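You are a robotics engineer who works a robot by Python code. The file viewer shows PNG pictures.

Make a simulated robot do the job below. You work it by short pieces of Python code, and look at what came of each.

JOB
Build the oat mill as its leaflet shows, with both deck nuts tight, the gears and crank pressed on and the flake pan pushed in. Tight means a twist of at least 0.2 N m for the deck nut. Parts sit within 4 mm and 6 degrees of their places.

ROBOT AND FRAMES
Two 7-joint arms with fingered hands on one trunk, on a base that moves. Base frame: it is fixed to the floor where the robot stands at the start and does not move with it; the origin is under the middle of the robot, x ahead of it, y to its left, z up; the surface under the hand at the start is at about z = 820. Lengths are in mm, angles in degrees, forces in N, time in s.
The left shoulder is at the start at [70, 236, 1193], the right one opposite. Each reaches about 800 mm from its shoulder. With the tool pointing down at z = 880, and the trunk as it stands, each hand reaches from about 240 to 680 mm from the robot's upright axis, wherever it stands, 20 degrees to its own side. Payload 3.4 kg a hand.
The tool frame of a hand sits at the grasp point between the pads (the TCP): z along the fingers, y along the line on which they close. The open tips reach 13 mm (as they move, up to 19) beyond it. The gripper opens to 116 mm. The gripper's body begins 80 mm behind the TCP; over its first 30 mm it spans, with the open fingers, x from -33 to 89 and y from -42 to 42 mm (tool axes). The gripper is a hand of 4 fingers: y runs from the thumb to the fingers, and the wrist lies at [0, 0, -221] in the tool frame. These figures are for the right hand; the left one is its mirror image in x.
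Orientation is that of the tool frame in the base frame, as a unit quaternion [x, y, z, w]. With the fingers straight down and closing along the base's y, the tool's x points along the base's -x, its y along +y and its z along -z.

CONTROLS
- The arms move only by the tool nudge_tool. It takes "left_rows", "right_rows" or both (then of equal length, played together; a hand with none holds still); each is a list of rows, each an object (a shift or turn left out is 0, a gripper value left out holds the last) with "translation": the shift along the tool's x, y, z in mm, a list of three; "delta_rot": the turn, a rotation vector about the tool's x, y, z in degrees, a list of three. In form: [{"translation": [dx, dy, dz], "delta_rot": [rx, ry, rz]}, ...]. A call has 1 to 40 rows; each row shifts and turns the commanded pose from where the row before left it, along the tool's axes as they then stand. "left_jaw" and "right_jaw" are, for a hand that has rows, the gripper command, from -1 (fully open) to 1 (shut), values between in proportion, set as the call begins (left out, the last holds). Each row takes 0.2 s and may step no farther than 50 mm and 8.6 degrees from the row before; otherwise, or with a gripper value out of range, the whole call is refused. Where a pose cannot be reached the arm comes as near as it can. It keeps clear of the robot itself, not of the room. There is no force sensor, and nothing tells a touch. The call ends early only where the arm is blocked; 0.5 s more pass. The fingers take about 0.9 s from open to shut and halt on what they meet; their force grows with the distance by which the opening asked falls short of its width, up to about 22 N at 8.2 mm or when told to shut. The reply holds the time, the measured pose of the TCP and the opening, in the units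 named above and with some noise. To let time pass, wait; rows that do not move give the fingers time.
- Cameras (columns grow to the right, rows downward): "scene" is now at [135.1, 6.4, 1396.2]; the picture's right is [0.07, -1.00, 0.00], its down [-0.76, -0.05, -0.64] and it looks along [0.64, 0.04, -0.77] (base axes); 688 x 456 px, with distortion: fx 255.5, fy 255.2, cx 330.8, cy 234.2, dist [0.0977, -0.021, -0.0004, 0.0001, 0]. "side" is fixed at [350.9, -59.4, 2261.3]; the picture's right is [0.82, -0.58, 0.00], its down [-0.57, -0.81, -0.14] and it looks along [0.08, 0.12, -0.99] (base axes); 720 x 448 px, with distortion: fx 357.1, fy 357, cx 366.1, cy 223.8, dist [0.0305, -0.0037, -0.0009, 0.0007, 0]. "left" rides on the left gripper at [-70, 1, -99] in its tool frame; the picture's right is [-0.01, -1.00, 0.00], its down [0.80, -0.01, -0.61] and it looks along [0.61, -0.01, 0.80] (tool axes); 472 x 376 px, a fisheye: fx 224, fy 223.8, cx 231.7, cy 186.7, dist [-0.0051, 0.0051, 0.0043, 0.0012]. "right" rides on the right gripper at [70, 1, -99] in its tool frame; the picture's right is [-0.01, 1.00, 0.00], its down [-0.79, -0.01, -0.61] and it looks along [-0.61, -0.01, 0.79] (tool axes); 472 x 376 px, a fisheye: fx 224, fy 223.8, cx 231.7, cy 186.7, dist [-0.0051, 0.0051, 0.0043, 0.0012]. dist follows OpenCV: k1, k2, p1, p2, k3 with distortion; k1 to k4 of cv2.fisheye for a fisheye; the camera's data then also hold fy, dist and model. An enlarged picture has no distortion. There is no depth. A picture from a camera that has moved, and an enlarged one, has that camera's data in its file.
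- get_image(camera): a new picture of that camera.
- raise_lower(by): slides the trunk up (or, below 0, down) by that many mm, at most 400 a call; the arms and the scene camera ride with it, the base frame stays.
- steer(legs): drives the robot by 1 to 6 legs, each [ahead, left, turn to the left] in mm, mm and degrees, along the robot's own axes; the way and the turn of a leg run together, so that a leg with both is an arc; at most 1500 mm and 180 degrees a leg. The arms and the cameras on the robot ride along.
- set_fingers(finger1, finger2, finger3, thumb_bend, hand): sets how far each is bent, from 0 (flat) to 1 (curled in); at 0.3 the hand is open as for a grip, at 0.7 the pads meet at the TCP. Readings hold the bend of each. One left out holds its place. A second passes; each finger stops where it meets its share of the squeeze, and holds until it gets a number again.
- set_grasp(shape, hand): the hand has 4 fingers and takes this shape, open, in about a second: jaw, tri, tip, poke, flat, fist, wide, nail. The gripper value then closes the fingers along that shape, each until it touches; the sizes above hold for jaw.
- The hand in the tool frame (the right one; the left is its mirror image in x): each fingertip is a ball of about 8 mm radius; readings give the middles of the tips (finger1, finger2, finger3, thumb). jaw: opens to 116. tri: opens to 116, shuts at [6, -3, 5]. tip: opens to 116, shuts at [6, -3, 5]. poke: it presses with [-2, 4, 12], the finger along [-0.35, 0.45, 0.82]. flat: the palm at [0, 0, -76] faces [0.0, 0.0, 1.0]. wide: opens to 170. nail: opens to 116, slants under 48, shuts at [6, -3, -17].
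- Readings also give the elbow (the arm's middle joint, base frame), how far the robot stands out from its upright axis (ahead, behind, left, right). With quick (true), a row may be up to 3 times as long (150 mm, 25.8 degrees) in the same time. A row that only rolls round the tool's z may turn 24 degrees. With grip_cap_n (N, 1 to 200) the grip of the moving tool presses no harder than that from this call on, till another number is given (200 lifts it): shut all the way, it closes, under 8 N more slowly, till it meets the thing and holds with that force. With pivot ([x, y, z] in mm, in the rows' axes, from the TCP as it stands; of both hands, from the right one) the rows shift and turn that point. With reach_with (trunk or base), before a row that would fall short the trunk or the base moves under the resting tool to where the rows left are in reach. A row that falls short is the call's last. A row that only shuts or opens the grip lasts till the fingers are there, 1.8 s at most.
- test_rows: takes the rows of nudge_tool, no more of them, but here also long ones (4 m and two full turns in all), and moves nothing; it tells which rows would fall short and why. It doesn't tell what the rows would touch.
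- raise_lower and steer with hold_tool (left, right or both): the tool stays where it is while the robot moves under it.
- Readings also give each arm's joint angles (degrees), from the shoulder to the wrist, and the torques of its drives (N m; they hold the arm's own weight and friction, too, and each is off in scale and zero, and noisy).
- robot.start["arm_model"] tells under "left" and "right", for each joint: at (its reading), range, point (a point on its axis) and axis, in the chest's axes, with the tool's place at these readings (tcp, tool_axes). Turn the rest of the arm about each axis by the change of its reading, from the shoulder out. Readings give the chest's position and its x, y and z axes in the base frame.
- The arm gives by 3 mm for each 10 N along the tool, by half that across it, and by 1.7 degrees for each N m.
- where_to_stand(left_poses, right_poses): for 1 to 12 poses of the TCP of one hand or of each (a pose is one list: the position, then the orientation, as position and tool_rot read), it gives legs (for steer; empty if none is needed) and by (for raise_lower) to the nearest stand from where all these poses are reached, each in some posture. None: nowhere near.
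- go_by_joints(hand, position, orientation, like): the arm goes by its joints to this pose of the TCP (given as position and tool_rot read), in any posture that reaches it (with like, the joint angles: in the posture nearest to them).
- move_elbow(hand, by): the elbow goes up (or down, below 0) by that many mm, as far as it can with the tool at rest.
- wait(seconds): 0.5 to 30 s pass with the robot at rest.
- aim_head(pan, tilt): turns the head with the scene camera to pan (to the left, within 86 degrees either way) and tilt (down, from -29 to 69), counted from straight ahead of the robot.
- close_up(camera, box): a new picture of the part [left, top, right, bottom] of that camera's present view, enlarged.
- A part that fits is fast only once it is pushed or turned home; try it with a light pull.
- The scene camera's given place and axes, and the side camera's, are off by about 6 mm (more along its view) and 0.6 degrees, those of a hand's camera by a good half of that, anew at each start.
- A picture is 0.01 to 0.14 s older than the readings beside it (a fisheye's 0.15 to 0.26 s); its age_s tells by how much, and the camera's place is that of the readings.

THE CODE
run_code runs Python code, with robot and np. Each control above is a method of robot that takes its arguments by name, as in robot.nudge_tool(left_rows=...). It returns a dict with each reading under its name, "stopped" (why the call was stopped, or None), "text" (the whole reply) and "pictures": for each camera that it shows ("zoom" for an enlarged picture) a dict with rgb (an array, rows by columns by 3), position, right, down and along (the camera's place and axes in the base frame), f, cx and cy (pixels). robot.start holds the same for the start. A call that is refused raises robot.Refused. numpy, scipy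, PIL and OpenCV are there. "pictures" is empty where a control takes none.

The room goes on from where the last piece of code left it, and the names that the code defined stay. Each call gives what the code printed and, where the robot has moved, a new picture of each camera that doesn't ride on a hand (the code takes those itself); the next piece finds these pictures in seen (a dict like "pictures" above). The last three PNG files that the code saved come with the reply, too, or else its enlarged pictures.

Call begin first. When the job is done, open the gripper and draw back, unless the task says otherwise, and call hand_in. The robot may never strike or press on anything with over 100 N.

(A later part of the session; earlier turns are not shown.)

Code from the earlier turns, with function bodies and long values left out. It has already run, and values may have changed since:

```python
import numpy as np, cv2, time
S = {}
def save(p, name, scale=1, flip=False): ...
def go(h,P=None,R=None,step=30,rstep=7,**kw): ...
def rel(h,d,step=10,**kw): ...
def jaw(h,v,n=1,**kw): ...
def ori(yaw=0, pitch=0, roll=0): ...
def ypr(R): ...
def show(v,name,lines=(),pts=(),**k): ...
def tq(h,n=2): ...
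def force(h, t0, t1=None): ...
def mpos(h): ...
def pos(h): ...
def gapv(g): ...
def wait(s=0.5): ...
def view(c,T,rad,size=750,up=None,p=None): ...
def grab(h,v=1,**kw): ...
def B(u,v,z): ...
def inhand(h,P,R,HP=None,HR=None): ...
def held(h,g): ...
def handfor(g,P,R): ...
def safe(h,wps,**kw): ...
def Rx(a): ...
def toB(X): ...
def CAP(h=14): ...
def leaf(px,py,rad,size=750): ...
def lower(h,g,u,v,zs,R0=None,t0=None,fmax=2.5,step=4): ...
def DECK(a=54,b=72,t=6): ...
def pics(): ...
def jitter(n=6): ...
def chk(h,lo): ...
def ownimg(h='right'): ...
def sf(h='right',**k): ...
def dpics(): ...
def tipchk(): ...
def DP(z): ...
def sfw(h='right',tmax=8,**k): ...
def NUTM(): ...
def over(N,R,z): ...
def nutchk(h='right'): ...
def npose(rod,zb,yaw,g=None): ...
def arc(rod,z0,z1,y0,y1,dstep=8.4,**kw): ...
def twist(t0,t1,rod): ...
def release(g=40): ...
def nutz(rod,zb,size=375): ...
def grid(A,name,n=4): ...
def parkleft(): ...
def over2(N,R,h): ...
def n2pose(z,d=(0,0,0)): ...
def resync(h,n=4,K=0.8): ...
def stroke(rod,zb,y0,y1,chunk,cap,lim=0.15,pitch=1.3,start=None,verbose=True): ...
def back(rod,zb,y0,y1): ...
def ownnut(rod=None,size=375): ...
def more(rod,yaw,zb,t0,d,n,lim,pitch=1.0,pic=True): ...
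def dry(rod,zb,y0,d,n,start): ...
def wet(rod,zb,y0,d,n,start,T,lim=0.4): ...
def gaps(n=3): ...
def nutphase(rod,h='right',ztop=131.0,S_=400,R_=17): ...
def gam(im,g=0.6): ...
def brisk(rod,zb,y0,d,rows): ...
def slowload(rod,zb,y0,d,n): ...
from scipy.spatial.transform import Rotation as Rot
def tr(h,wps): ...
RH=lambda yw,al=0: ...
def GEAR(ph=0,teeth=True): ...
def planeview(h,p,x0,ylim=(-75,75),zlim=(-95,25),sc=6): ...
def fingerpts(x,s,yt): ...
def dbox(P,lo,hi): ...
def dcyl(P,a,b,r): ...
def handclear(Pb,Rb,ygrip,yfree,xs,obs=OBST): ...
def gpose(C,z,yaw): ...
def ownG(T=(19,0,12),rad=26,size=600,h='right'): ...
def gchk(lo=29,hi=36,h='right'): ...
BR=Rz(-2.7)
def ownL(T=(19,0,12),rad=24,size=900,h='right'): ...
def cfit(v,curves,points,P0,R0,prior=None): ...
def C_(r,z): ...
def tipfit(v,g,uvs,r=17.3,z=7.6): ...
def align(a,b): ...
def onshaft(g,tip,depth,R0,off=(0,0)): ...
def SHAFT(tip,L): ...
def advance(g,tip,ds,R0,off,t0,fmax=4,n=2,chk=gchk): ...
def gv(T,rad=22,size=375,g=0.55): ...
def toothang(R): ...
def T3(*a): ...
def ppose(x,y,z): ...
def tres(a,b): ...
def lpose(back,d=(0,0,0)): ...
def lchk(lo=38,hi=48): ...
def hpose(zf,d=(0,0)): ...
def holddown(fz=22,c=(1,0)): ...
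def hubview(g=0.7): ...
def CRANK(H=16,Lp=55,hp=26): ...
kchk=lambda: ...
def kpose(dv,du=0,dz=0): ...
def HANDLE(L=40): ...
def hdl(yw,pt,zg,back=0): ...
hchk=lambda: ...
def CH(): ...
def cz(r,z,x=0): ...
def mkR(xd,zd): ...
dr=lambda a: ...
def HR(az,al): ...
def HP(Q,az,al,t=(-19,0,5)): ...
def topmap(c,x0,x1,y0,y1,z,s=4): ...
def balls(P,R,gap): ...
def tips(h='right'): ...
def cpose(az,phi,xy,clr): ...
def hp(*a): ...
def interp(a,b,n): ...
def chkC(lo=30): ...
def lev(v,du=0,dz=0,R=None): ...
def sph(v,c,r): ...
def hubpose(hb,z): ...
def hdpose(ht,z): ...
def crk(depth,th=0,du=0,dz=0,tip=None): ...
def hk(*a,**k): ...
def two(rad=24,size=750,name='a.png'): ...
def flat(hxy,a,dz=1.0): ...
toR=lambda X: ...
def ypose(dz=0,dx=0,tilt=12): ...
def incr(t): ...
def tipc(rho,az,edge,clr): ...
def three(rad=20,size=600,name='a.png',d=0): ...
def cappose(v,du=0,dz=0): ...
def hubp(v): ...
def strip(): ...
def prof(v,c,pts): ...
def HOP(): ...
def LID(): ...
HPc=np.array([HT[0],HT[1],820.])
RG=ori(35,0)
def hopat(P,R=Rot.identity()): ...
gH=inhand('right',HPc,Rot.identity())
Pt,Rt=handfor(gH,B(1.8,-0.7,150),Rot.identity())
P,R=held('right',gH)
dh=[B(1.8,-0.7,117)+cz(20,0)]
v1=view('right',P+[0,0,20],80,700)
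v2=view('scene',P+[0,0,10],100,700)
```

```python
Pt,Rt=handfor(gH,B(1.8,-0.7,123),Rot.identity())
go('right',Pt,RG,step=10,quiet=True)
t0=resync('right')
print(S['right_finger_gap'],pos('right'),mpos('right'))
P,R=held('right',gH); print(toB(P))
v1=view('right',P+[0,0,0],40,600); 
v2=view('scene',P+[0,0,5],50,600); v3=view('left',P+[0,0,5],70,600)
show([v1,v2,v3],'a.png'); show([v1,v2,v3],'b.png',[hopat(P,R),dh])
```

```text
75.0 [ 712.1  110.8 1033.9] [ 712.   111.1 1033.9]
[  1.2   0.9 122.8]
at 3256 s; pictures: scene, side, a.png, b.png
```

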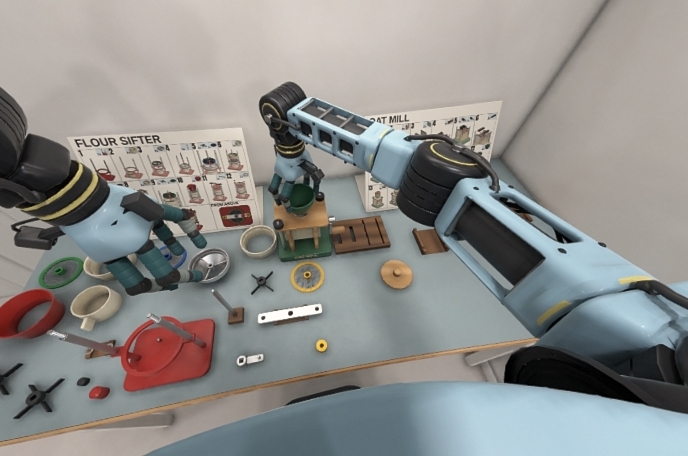

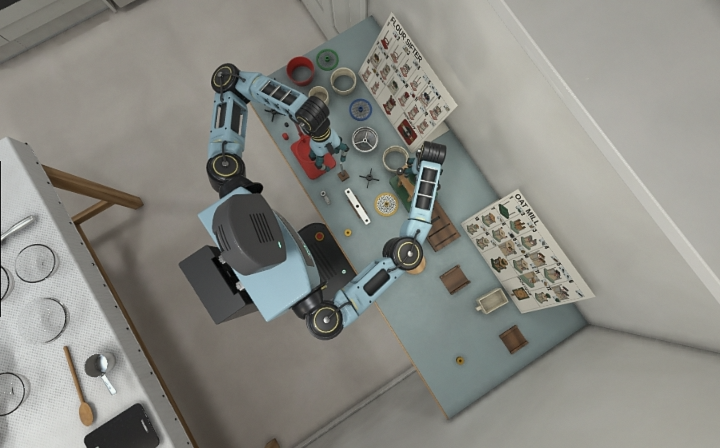

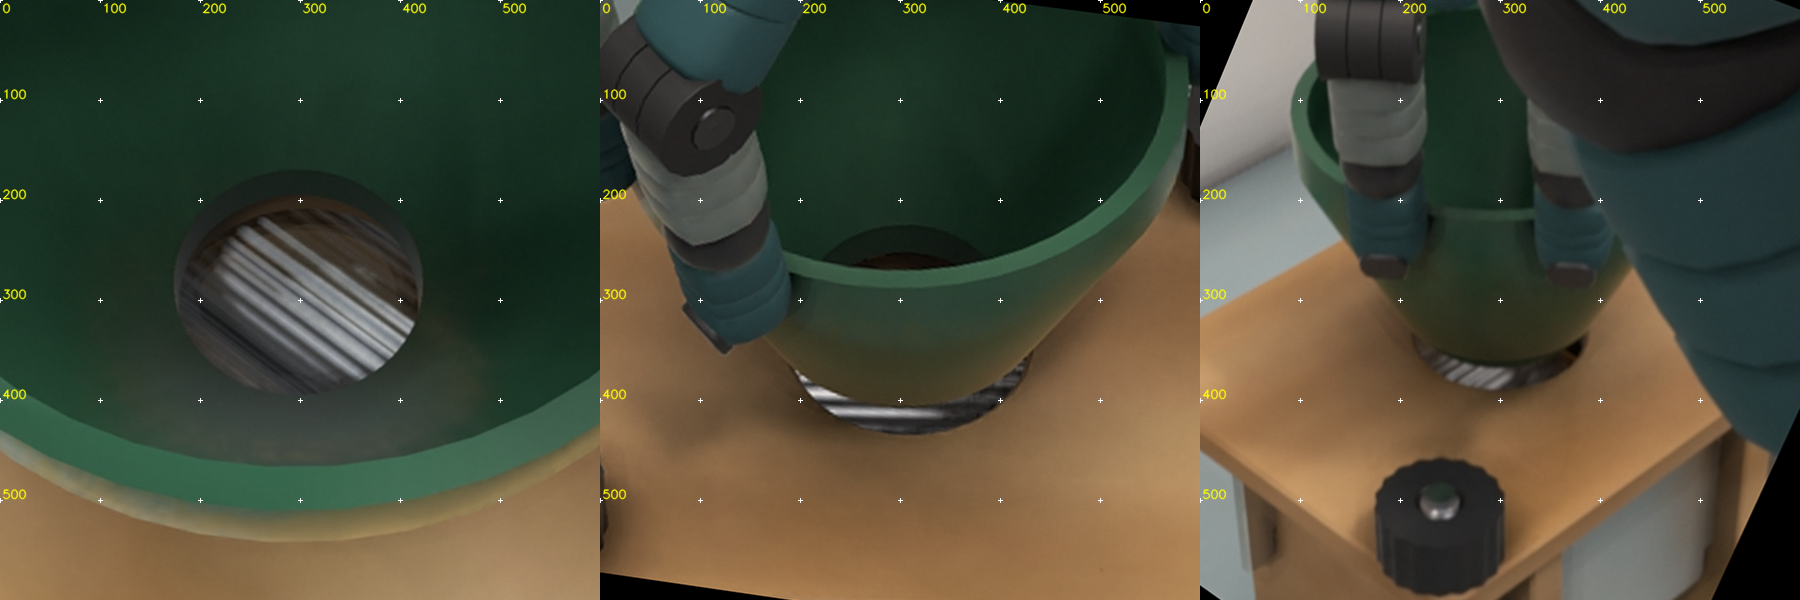

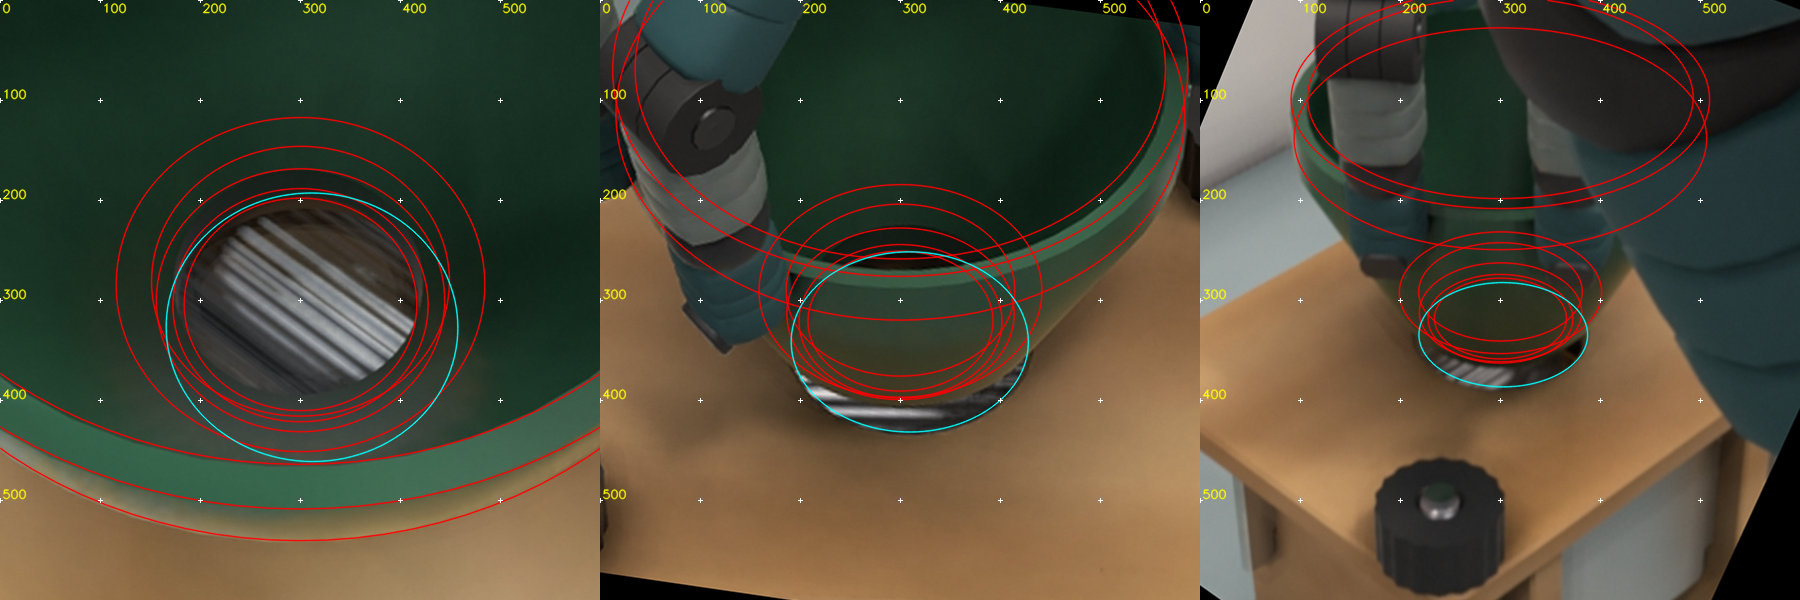

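```python
rel('right',BR.apply([0.3,-1.9,-2]),touch=True,quiet=True)
t0=resync('right')
P,R=held('right',gH); print(toB(P))
for i in range(7):
    rel('right',[0,0,-2],touch=True,quiet=True); F,tw=force('right',t0,tq('right',2))
    P,R=held('right',gH); print(toB(P),mpos('right')-pos('right'),F.round(1),S['right_finger_gap'])
    if F[2]<-4: break
v1=view('right',P+[0,0,0],40,600); 
v2=view('scene',P+[0,0,25],70,600); v3=view('left',P+[0,0,25],70,600)
show([v1,v2,v3],'a.png'); show([v1,v2,v3],'b.png',[hopat(P,R),dh])
```

```text
[  2.1  -2.9 121.2]
[  2.1  -2.9 119.2] [ 0.4 -0.2 -1. ] [ 0.   0.  -0.2] 75.0
[  2.1  -2.9 117.2] [0.3 0.2 1.9] [ 0.  -0.   0.1] 75.0
[  2.1  -2.9 115.2] [0.5 0.4 0.6] [ 0.2 -0.9 -0.1] 71.4
[  2.1  -2.9 113.2] [-0.1  0.5  1.1] [-0.4 -1.1 -0.2] 71.4
[  2.1  -2.9 111.2] [-1.3  0.5  2.8] [ 0.2 -1.3 -0.1] 71.4
[  2.1  -2.9 109.2] [0.3 1.4 2.1] [-1.2 -1.5 -3. ] 71.0
[  2.1  -2.9 107.2] [0.5 1.4 3.9] [-0.6 -1.6 -6.5] 70.9
at 3270 s; pictures: scene, side, a.png, b.png
```

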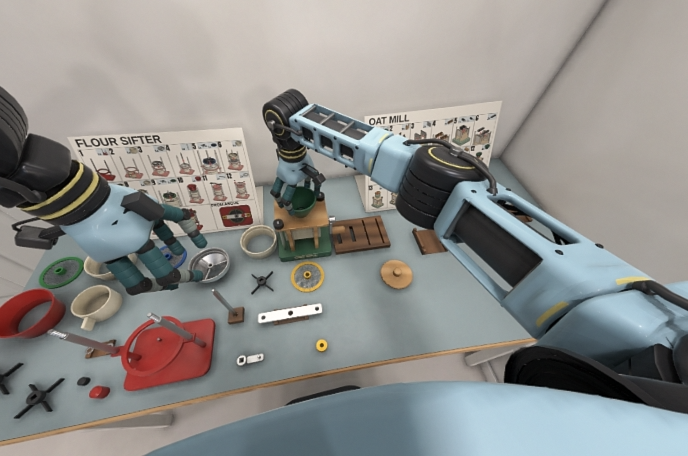

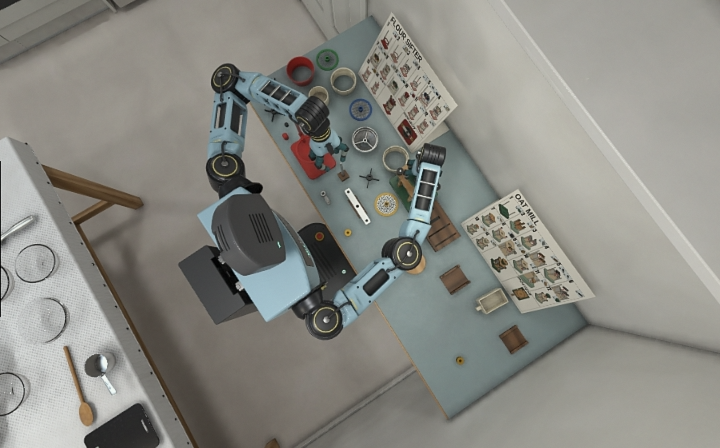

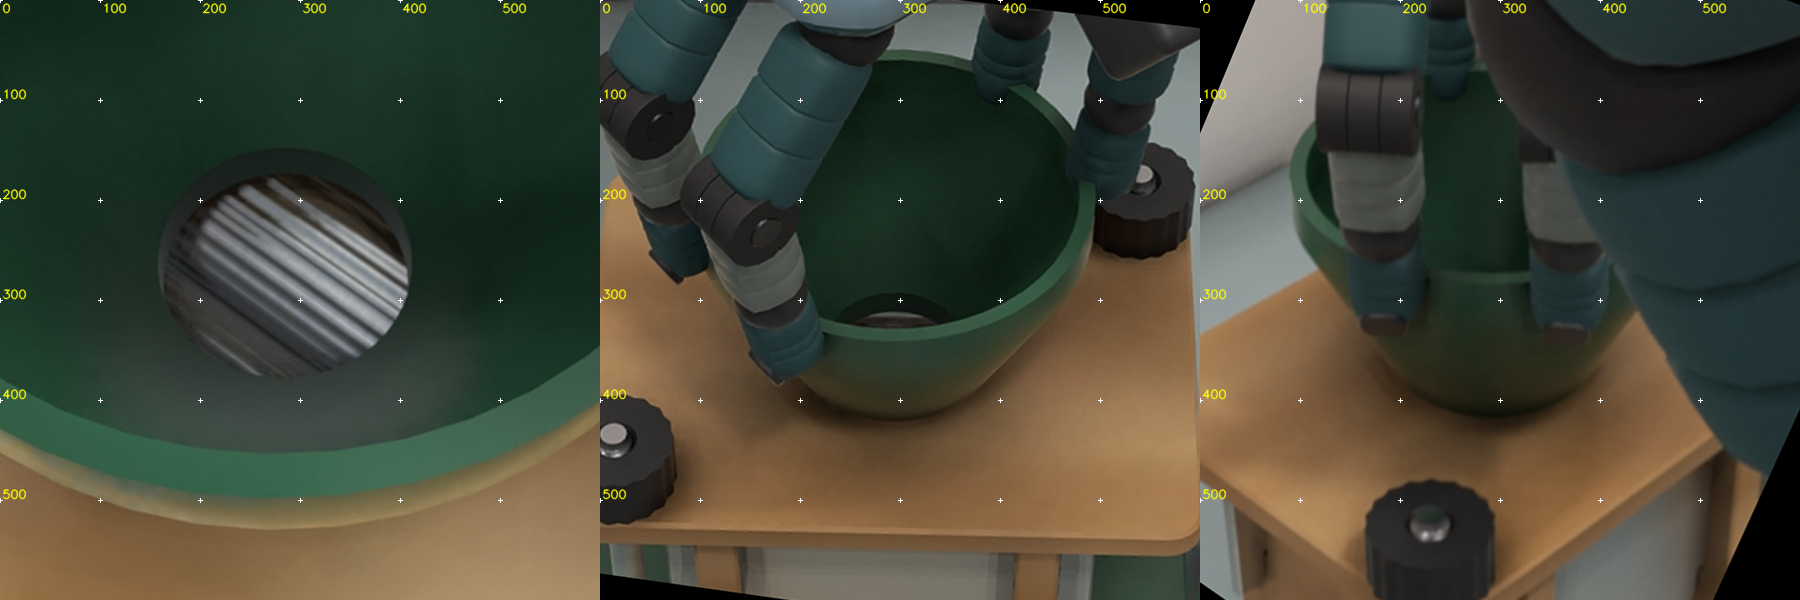

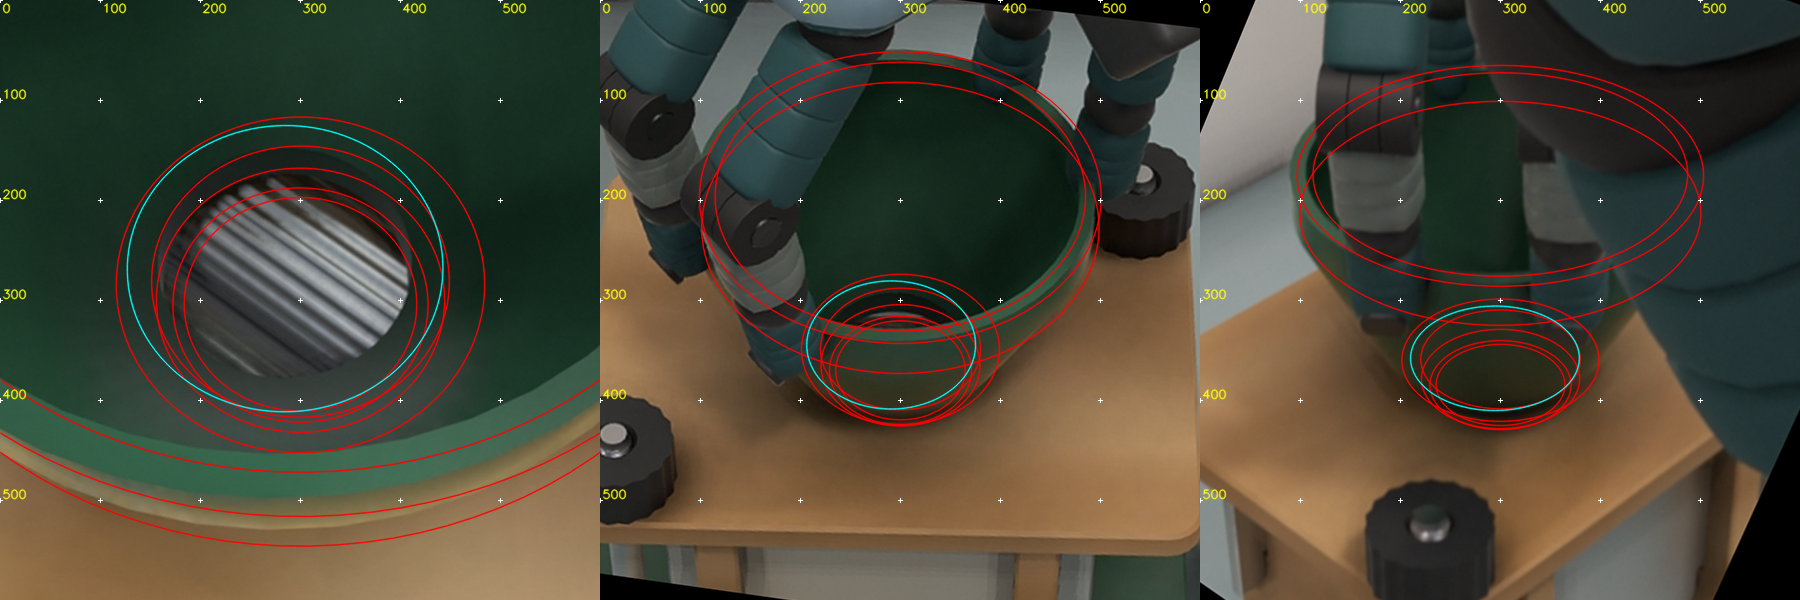

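```python
print(S['right_fingertips'])
rel('right',[0,0.8,2.5],touch=True,quiet=True)
jaw('right',gapv(108),touch=True,quiet=True); wait(0.6); print(S['right_fingertips'])
rel('right',[0,0,30],quiet=True); rel('right',[0,0,30],quiet=True)
resync('right',n=2)
P=B(1.8,-0.7,110)
v1=view('right',P+[0,0,40],70,600); 
v2=view('scene',P+[0,0,25],70,600); v3=view('left',P+[0,0,25],70,600)
show([v1,v2,v3],'a.png'); show([v1,v2,v3],'b.png',[hopat(P),dh])
```

```text
[[18.5, 43.5, 5.2], [-19.6, 45.2, 5.2], [-18.9, -44.5, 5.9], [19.2, -42.9, 4.9]]
[[18.4, 61.7, 5.4], [-19.1, 61.7, 4.5], [-19.9, -61.4, 4.9], [19.1, -61.8, 4.7]]
at 3276 s; pictures: scene, side, a.png, b.png
```

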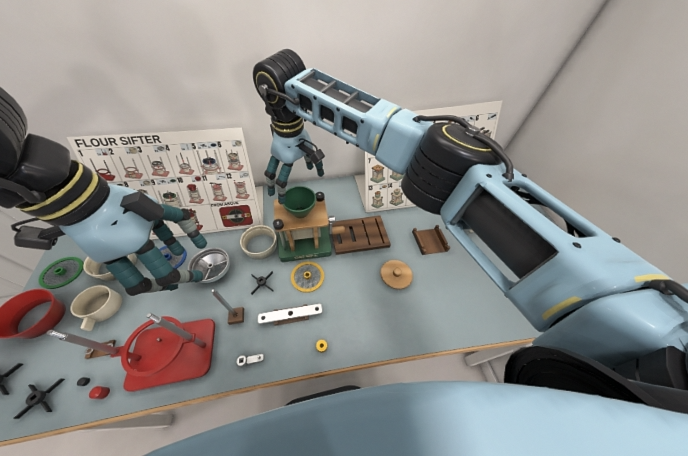

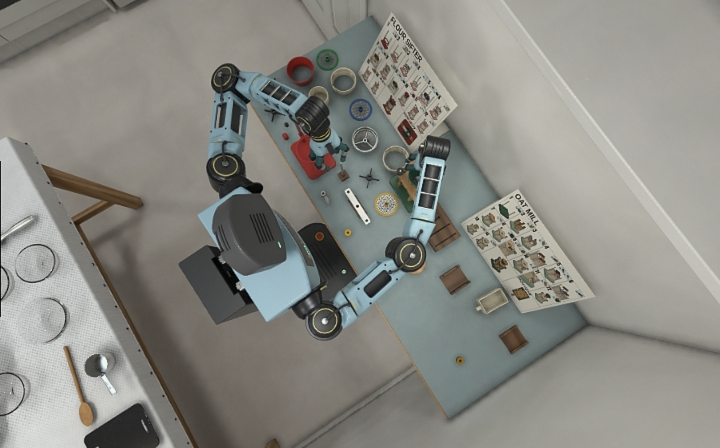

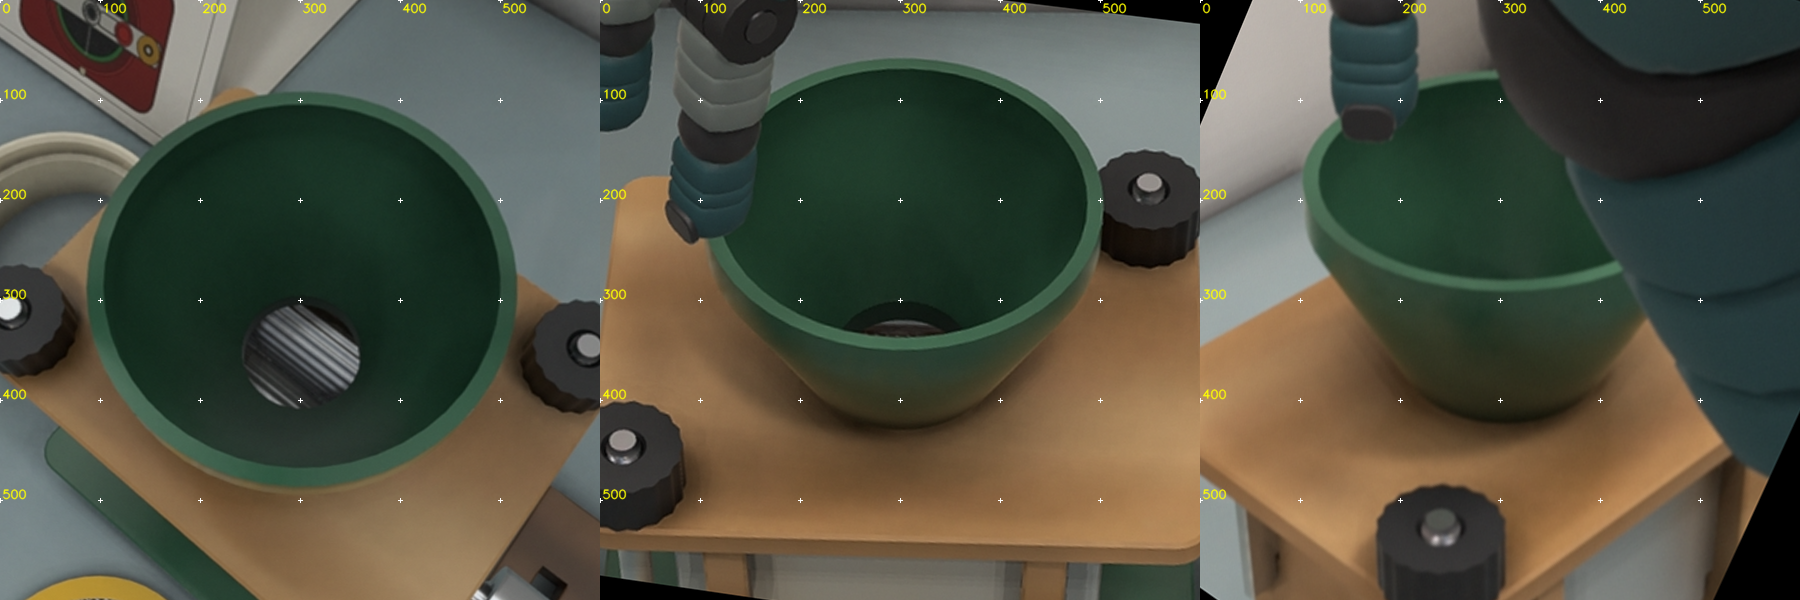

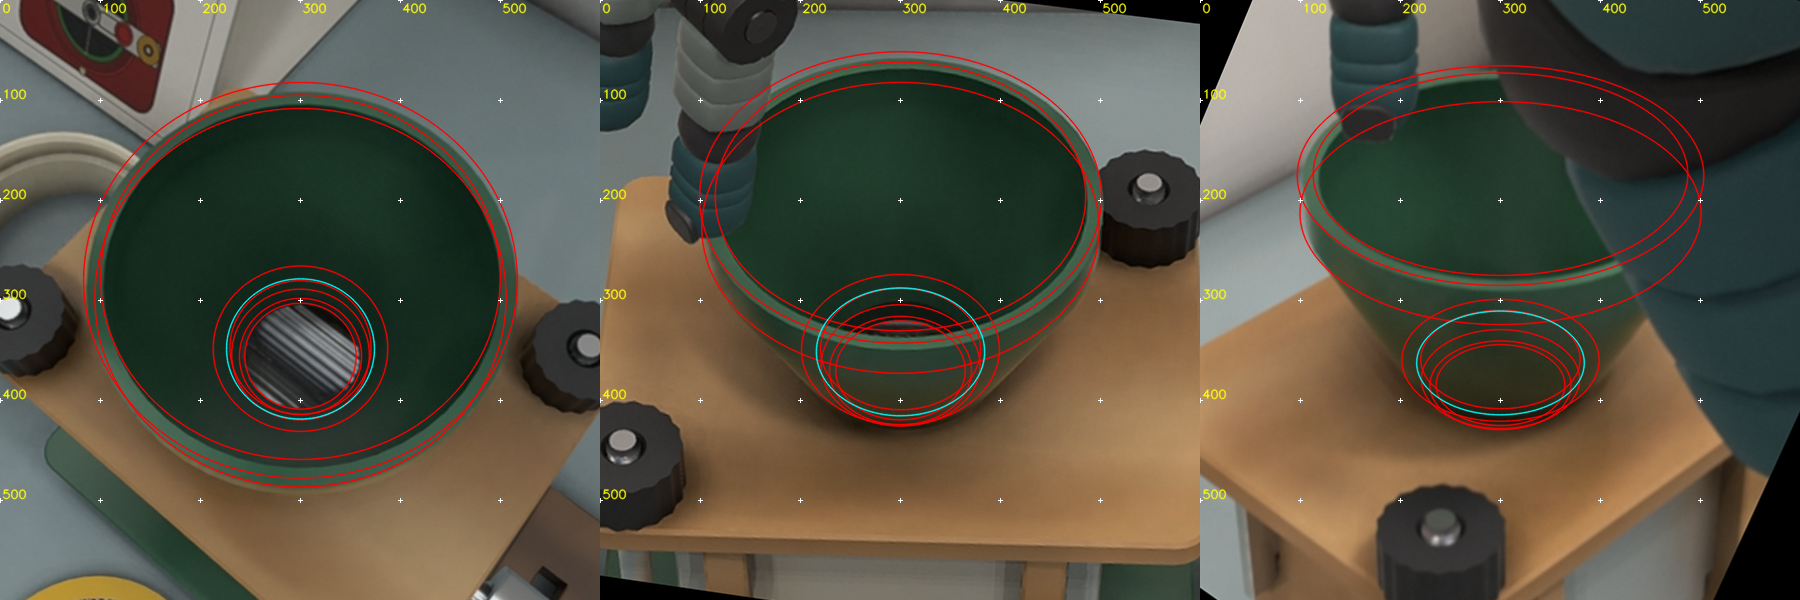

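```python
LPc=np.array([538.5,-137.3,820.])
print(tr('right',[(np.array([620,0,1085.]),RG),(LPc+[0,0,200],ori(20,0)),(LPc+[0,0,90],ori(20,0)),(LPc+[0,0,14],ori(20,0))]))
print(tr('right',[(np.array([620,0,1085.]),RG),(LPc+[0,0,200],RG),(LPc+[0,0,90],RG),(LPc+[0,0,14],RG)]))
v=view('scene',np.array([820,-330,950.]),260,1000); show(v,'a.png')
```

```text
every row is in reach
every row is in reach
at 3276 s; pictures: scene, side, a.png
```

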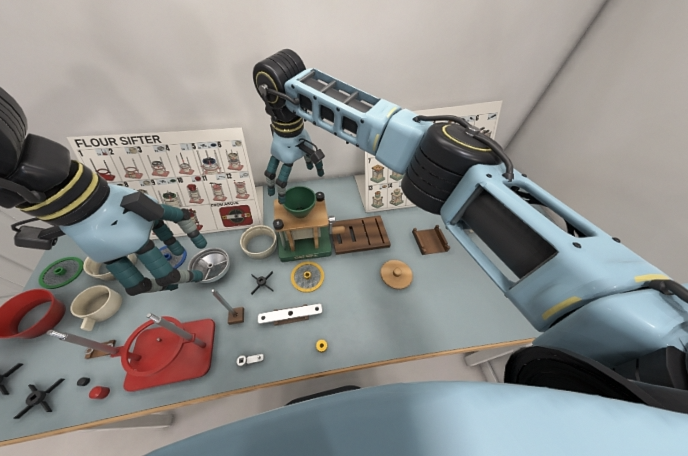

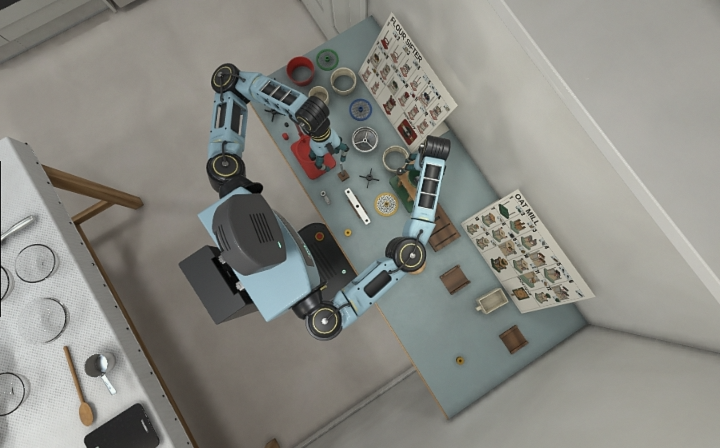

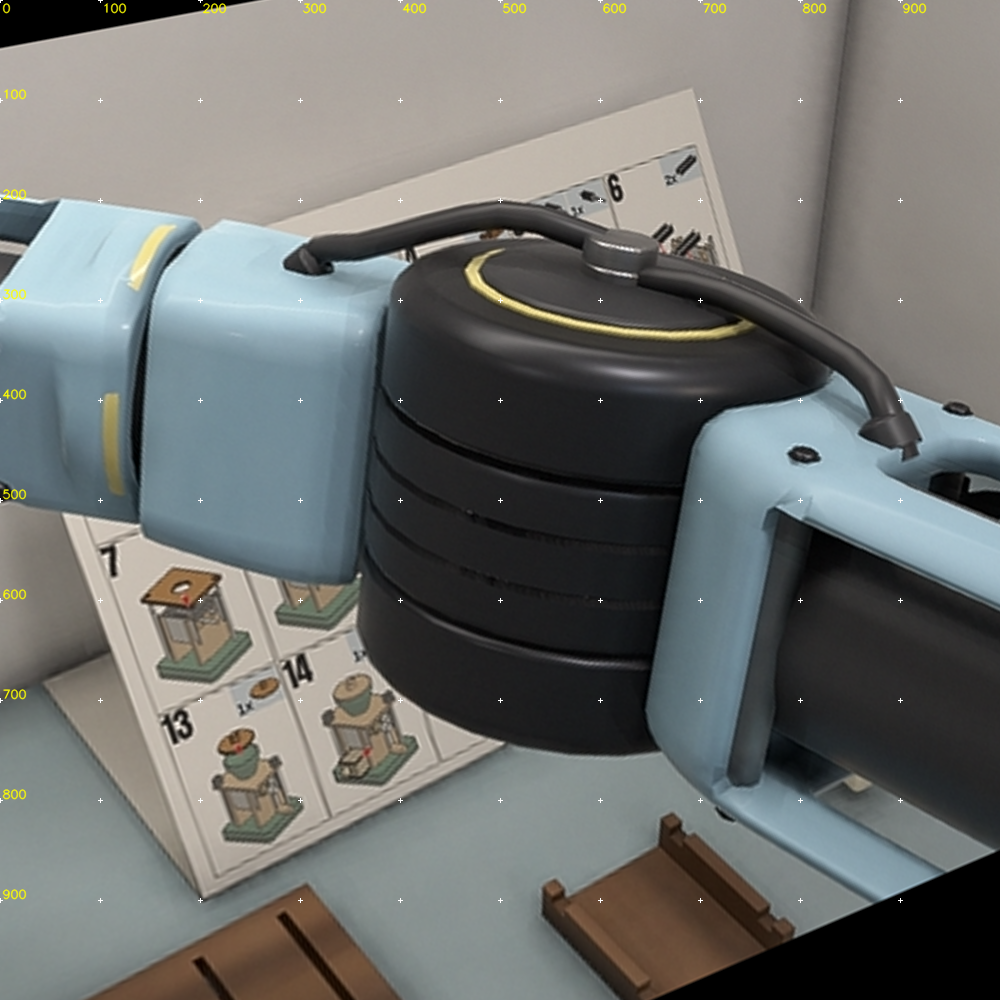

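```python
def lidat(P,R=Rot.identity()): return [np.array(P)+R.apply(l) for l in LID()]
safe('right',[(np.array([620,0,1085.]),RG),(LPc+[0,0,200],RG),(LPc+[0,0,70],RG)])
resync('right',n=3)
v1=view('right',LPc+[0,0,12],65,700); 
v2=view('scene',LPc+[0,0,12],65,700)
show([v1,v2],'a.png'); show([v1,v2],'b.png',[lidat(LPc)])
```

```text
right p=[ 539.7 -136.8  889.8] meas-p=[ 0.2  0.1 -0. ] ypr=[35.2 -0.1  0.2] dR=[ 0. -0.  0.] gap=109.4 j=[50, 61, -78, 105, -115, 72, 100] elbow=[319, -321, 1216]
at 3282 s; pictures: scene, side, a.png, b.png
```

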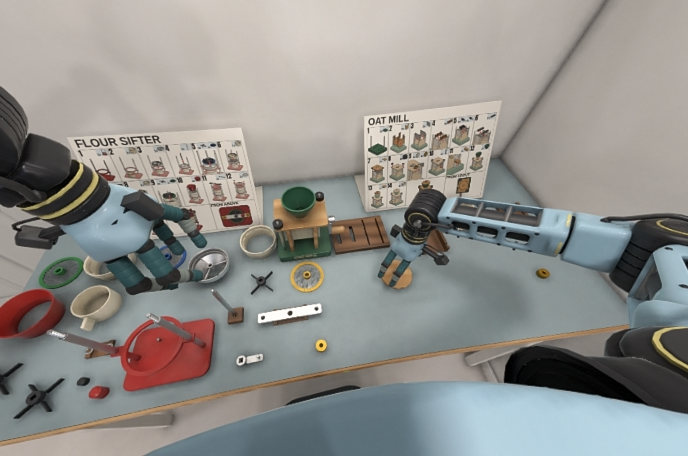

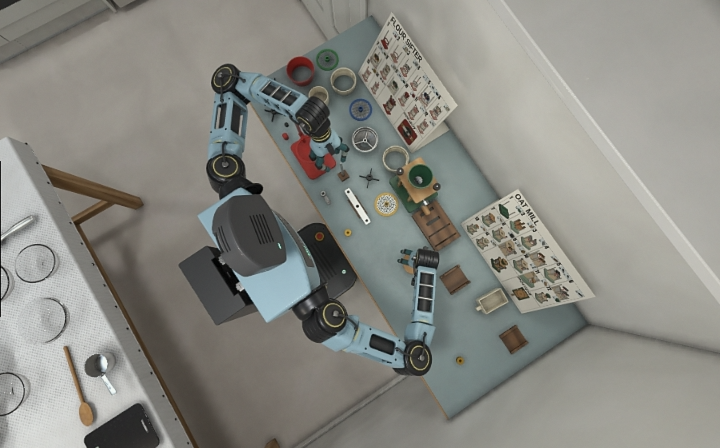

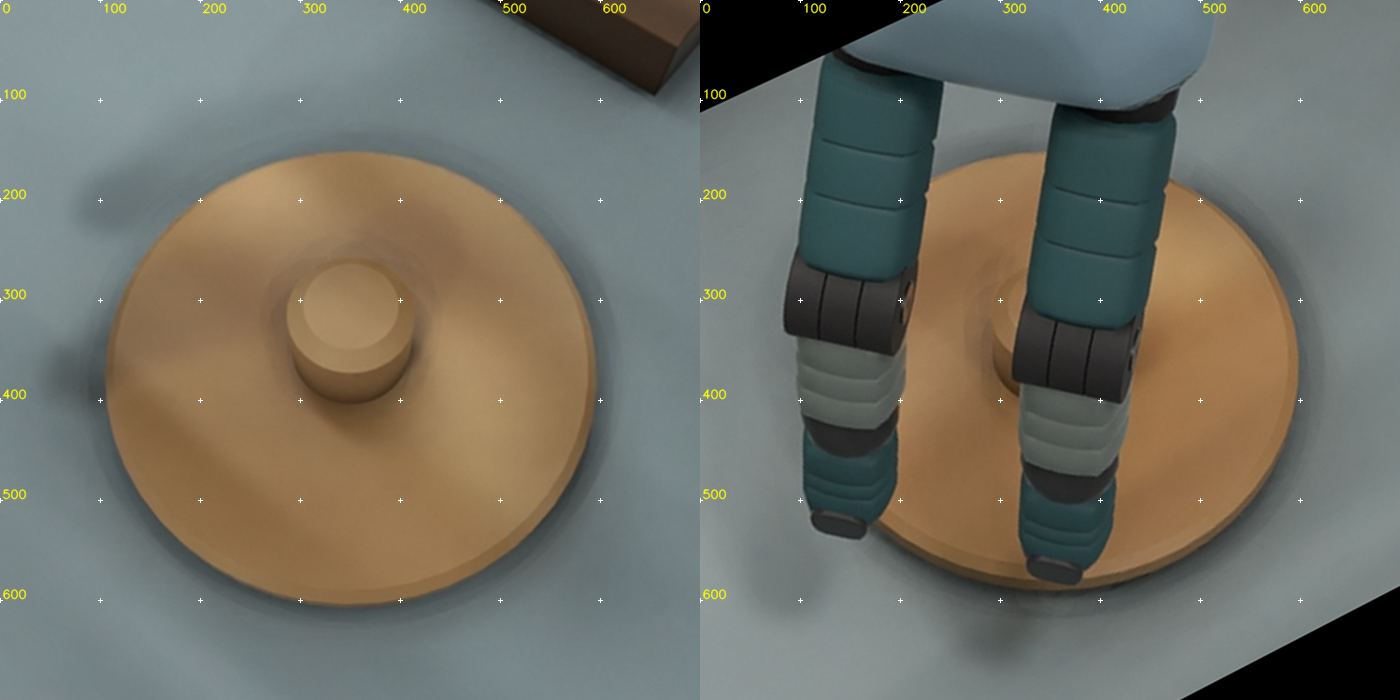

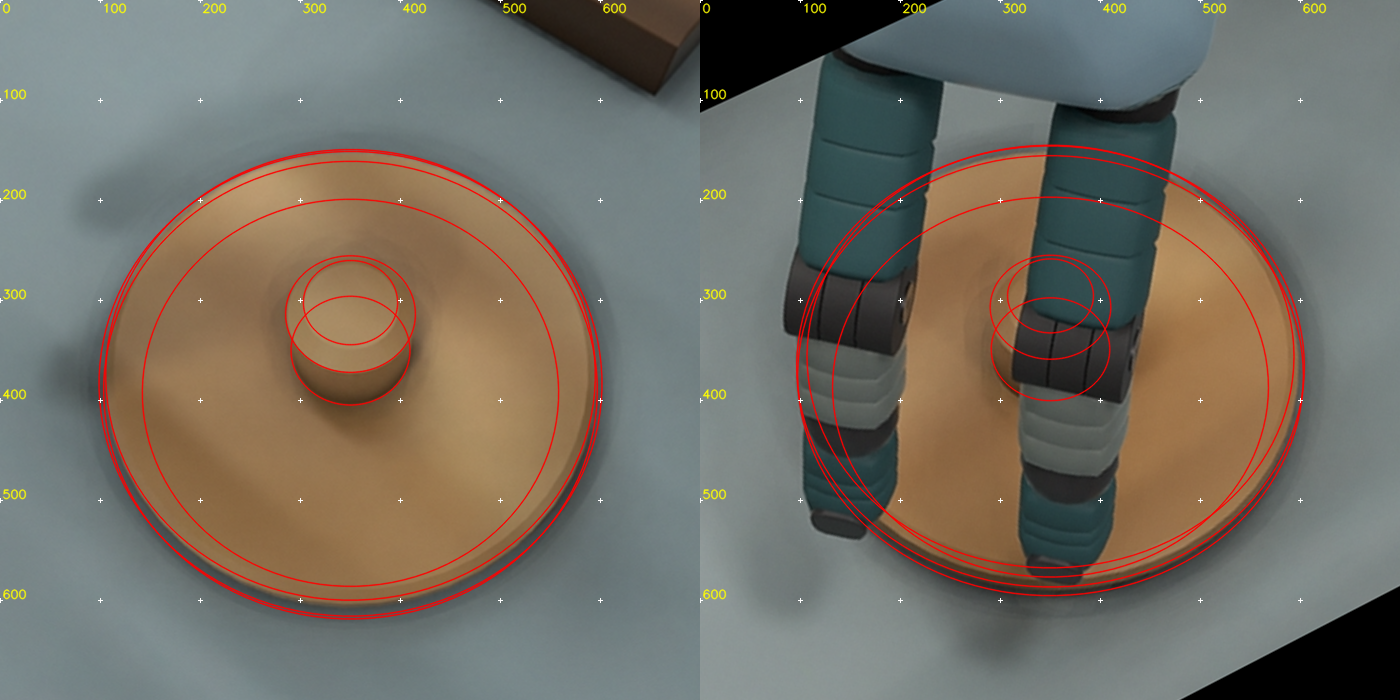

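```python
def LID(): return [cz(40,0),cz(46,6),cz(46,10.6),cz(44,12.6),cz(11,12.6),cz(11,28),cz(7.8,31.5)]
go('right',LPc+[0,0,30],RG,step=15,quiet=True); t0=resync('right',n=3)
go('right',LPc+[0,0,19],RG,step=6,quiet=True); t0=resync('right',n=3); print(pos('right'))
go('right',LPc+[0,0,15],RG,step=3,quiet=True,touch=True); F,tw=force('right',t0,tq('right',3)); print(pos('right'),mpos('right'),F.round(1),S['right_fingertips'])
v1=view('right',LPc+[0,0,12],85,700); 
v2=view('scene',LPc+[0,0,12],65,700)
show([v1,v2],'a.png',[lidat(LPc)])
```

```text
[ 538.8 -137.3  838.2]
[ 538.5 -137.3  835. ] [ 537.5 -137.1  835.5] [ 0.   0.1 -0.3] [[18.4, 61.7, 5.4], [-19.1, 61.7, 4.5], [-19.9, -61.4, 4.9], [19.1, -61.8, 4.7]]
at 3290 s; pictures: scene, side, a.png
```

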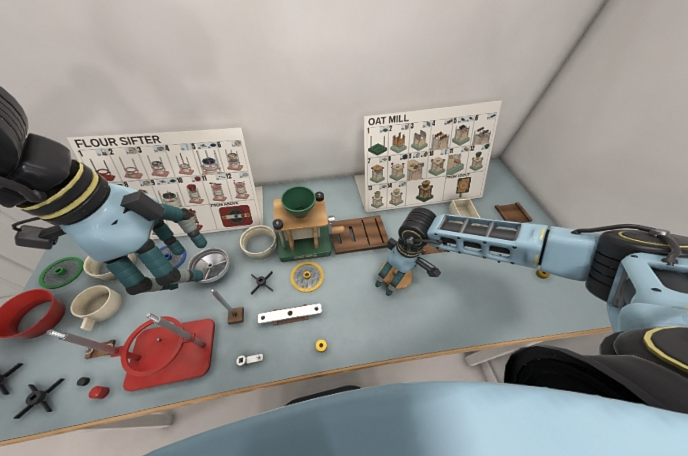

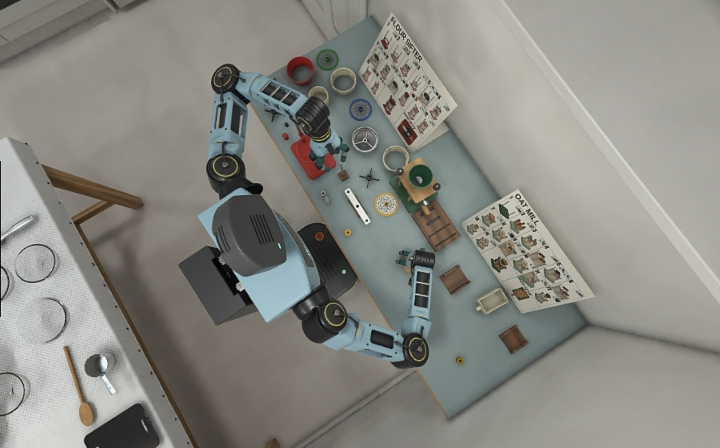

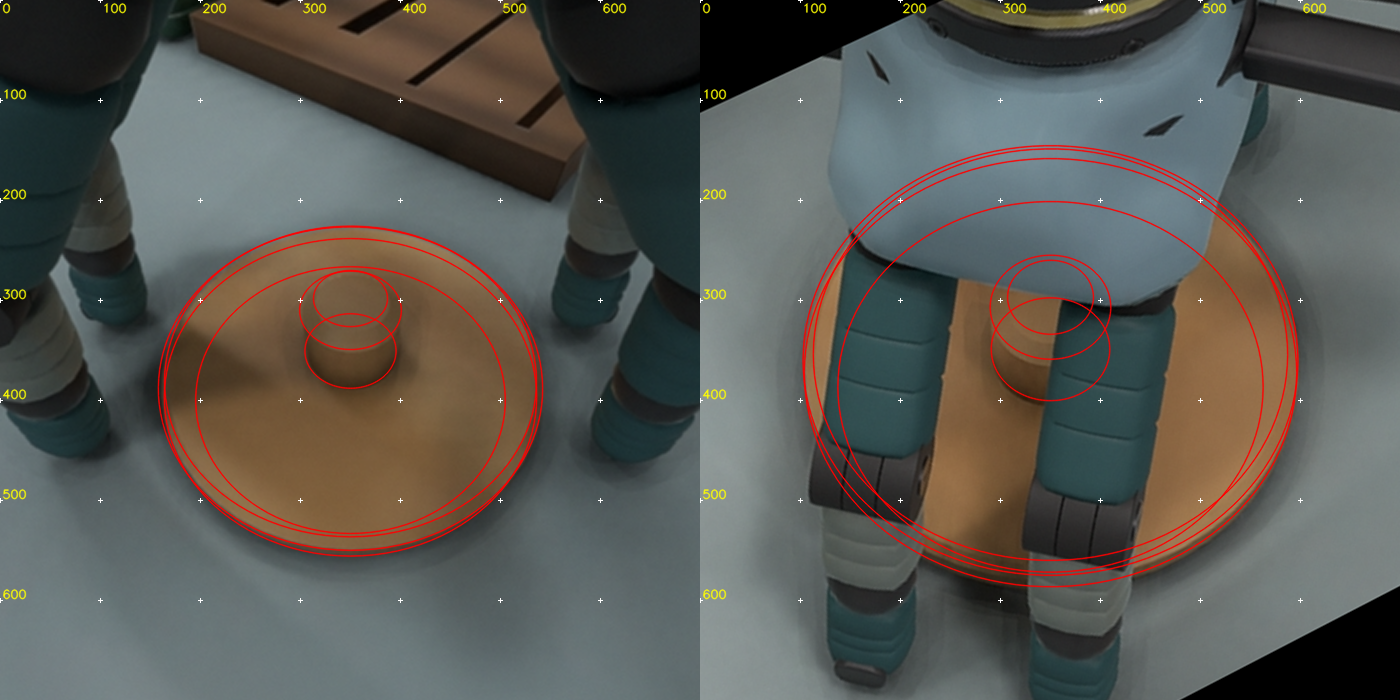

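```python
rel('right',[0,0,-0.6],touch=True,quiet=True)
jaw('right',gapv(92),touch=True,quiet=True)
grab('right',grip_cap_n=10)
F,tw=force('right',t0,tq('right',2)); print(F.round(1))
v0=view('right',LPc+[0,0,12],70,600)
gL=inhand('right',LPc,Rot.identity()); print(gL[0])
for i in range(2):
    rel('right',[0,0,5],touch=True,quiet=True)
wait(1); print(S['right_finger_gap'],S['right_fingertips'])
P,R=held('right',gL)
v1=view('right',P+[0,0,12],70,600)
wait(4); print(S['right_finger_gap'],S['right_fingertips'])
v2=view('right',P+[0,0,12],70,600)
show(v0,'a.png',[lidat(LPc)]); show([v1,v2],'b.png',[lidat(P,R)])
```

```text
gap 79.0 [[19.0, 47.5, 5.8], [-18.9, 48.9, 4.9], [-18.4, -47.4, 5.1], [19.0, -47.1, 5.1]] meas-p [-0.8  1.1  1.8]
[-0.2  0.4 -1.9]
[-0.  -0.  14.4]
78.7 [[19.0, 47.5, 5.8], [-18.9, 48.9, 4.9], [-18.4, -47.4, 5.1], [19.0, -47.1, 5.1]]
79.0 [[19.0, 47.5, 5.8], [-18.9, 48.9, 4.9], [-18.4, -47.4, 5.1], [17.0, -46.8, 5.4]]
at 3302 s; pictures: scene, side, a.png, b.png
```

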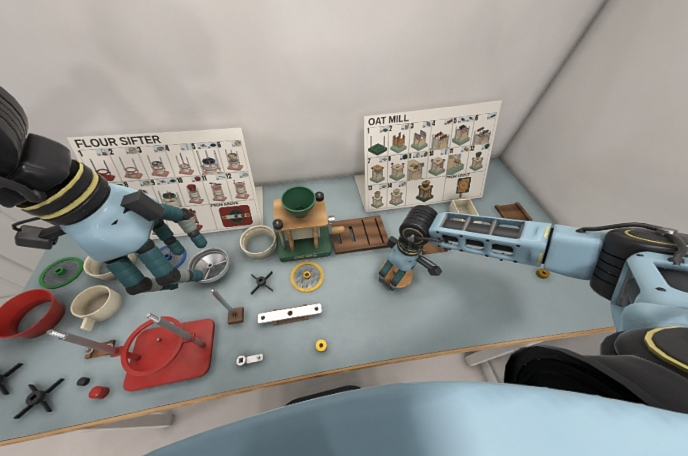

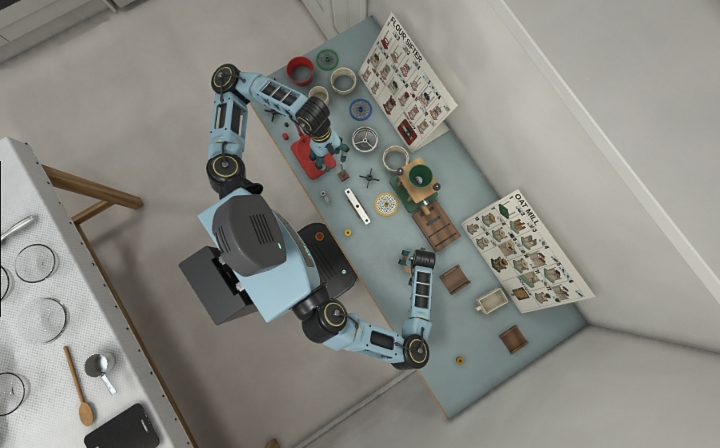

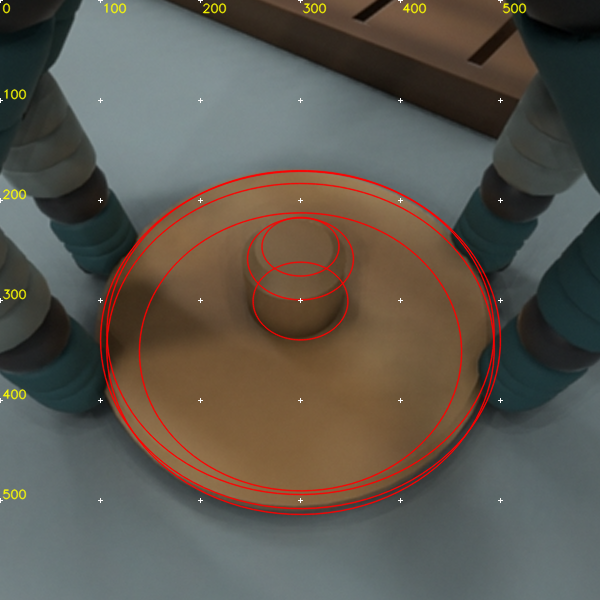

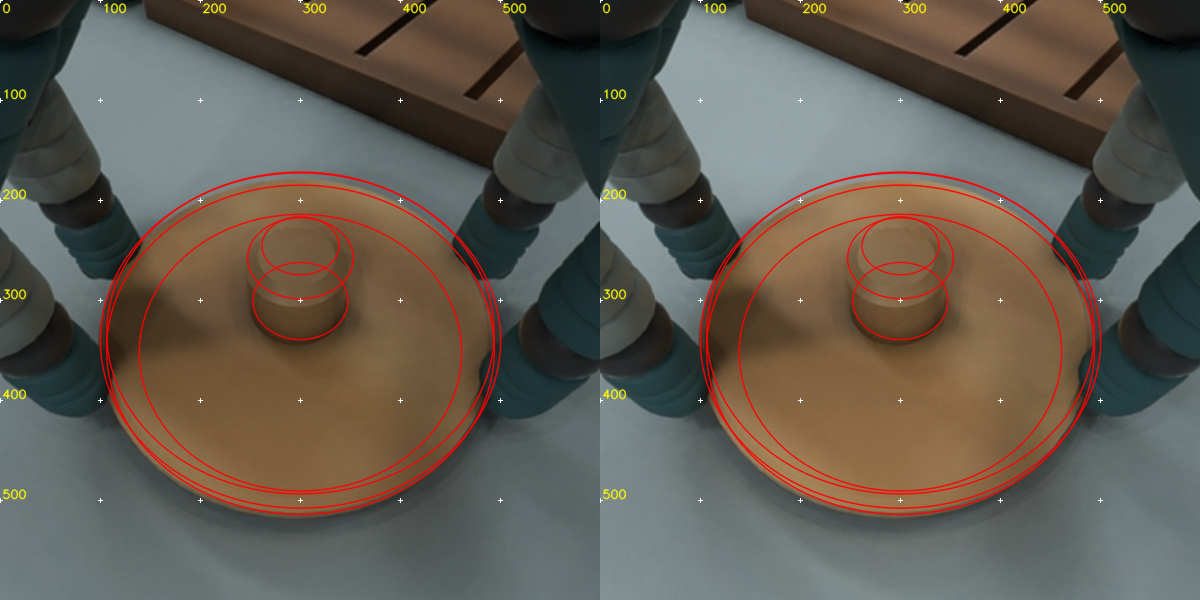

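```python
gL=(np.array([0.2,-0.4,16.6]),gL[1])
go('right',LPc+[0,0,60],RG,step=10,quiet=True)
P,R=held('right',gL); v0=view('right',P+[0,0,12],70,600); show(v0,'c.png',[lidat(P,R)]); print(S['right_finger_gap'])
if S['right_finger_gap']>77:
    Pt,Rt=handfor(gL,B(1.8,-1,190),Rot.identity())
    go('right',np.array([600,0,Pt[2]]),RG,step=18,quiet=True); print(S['right_finger_gap'])
    go('right',Pt,RG,step=15,quiet=True); t0=resync('right',n=3); print(S['right_finger_gap'])
    P,R=held('right',gL); print(toB(P))
    HPf=B(1.8,-1,108.5)
    v1=view('right',P+[0,0,5],75,600); v2=view('scene',P+[0,0,-5],70,600); v3=view('left',P+[0,0,-5],70,600)
    show([v1,v2,v3],'a.png'); show([v1,v2,v3],'b.png',[lidat(P,R),hopat(HPf)[:3]])
```

```text
79.0
0.0
0.0
[  1.9   0.  189.3]
at 3311 s; pictures: scene, side, c.png, a.png, b.png
```

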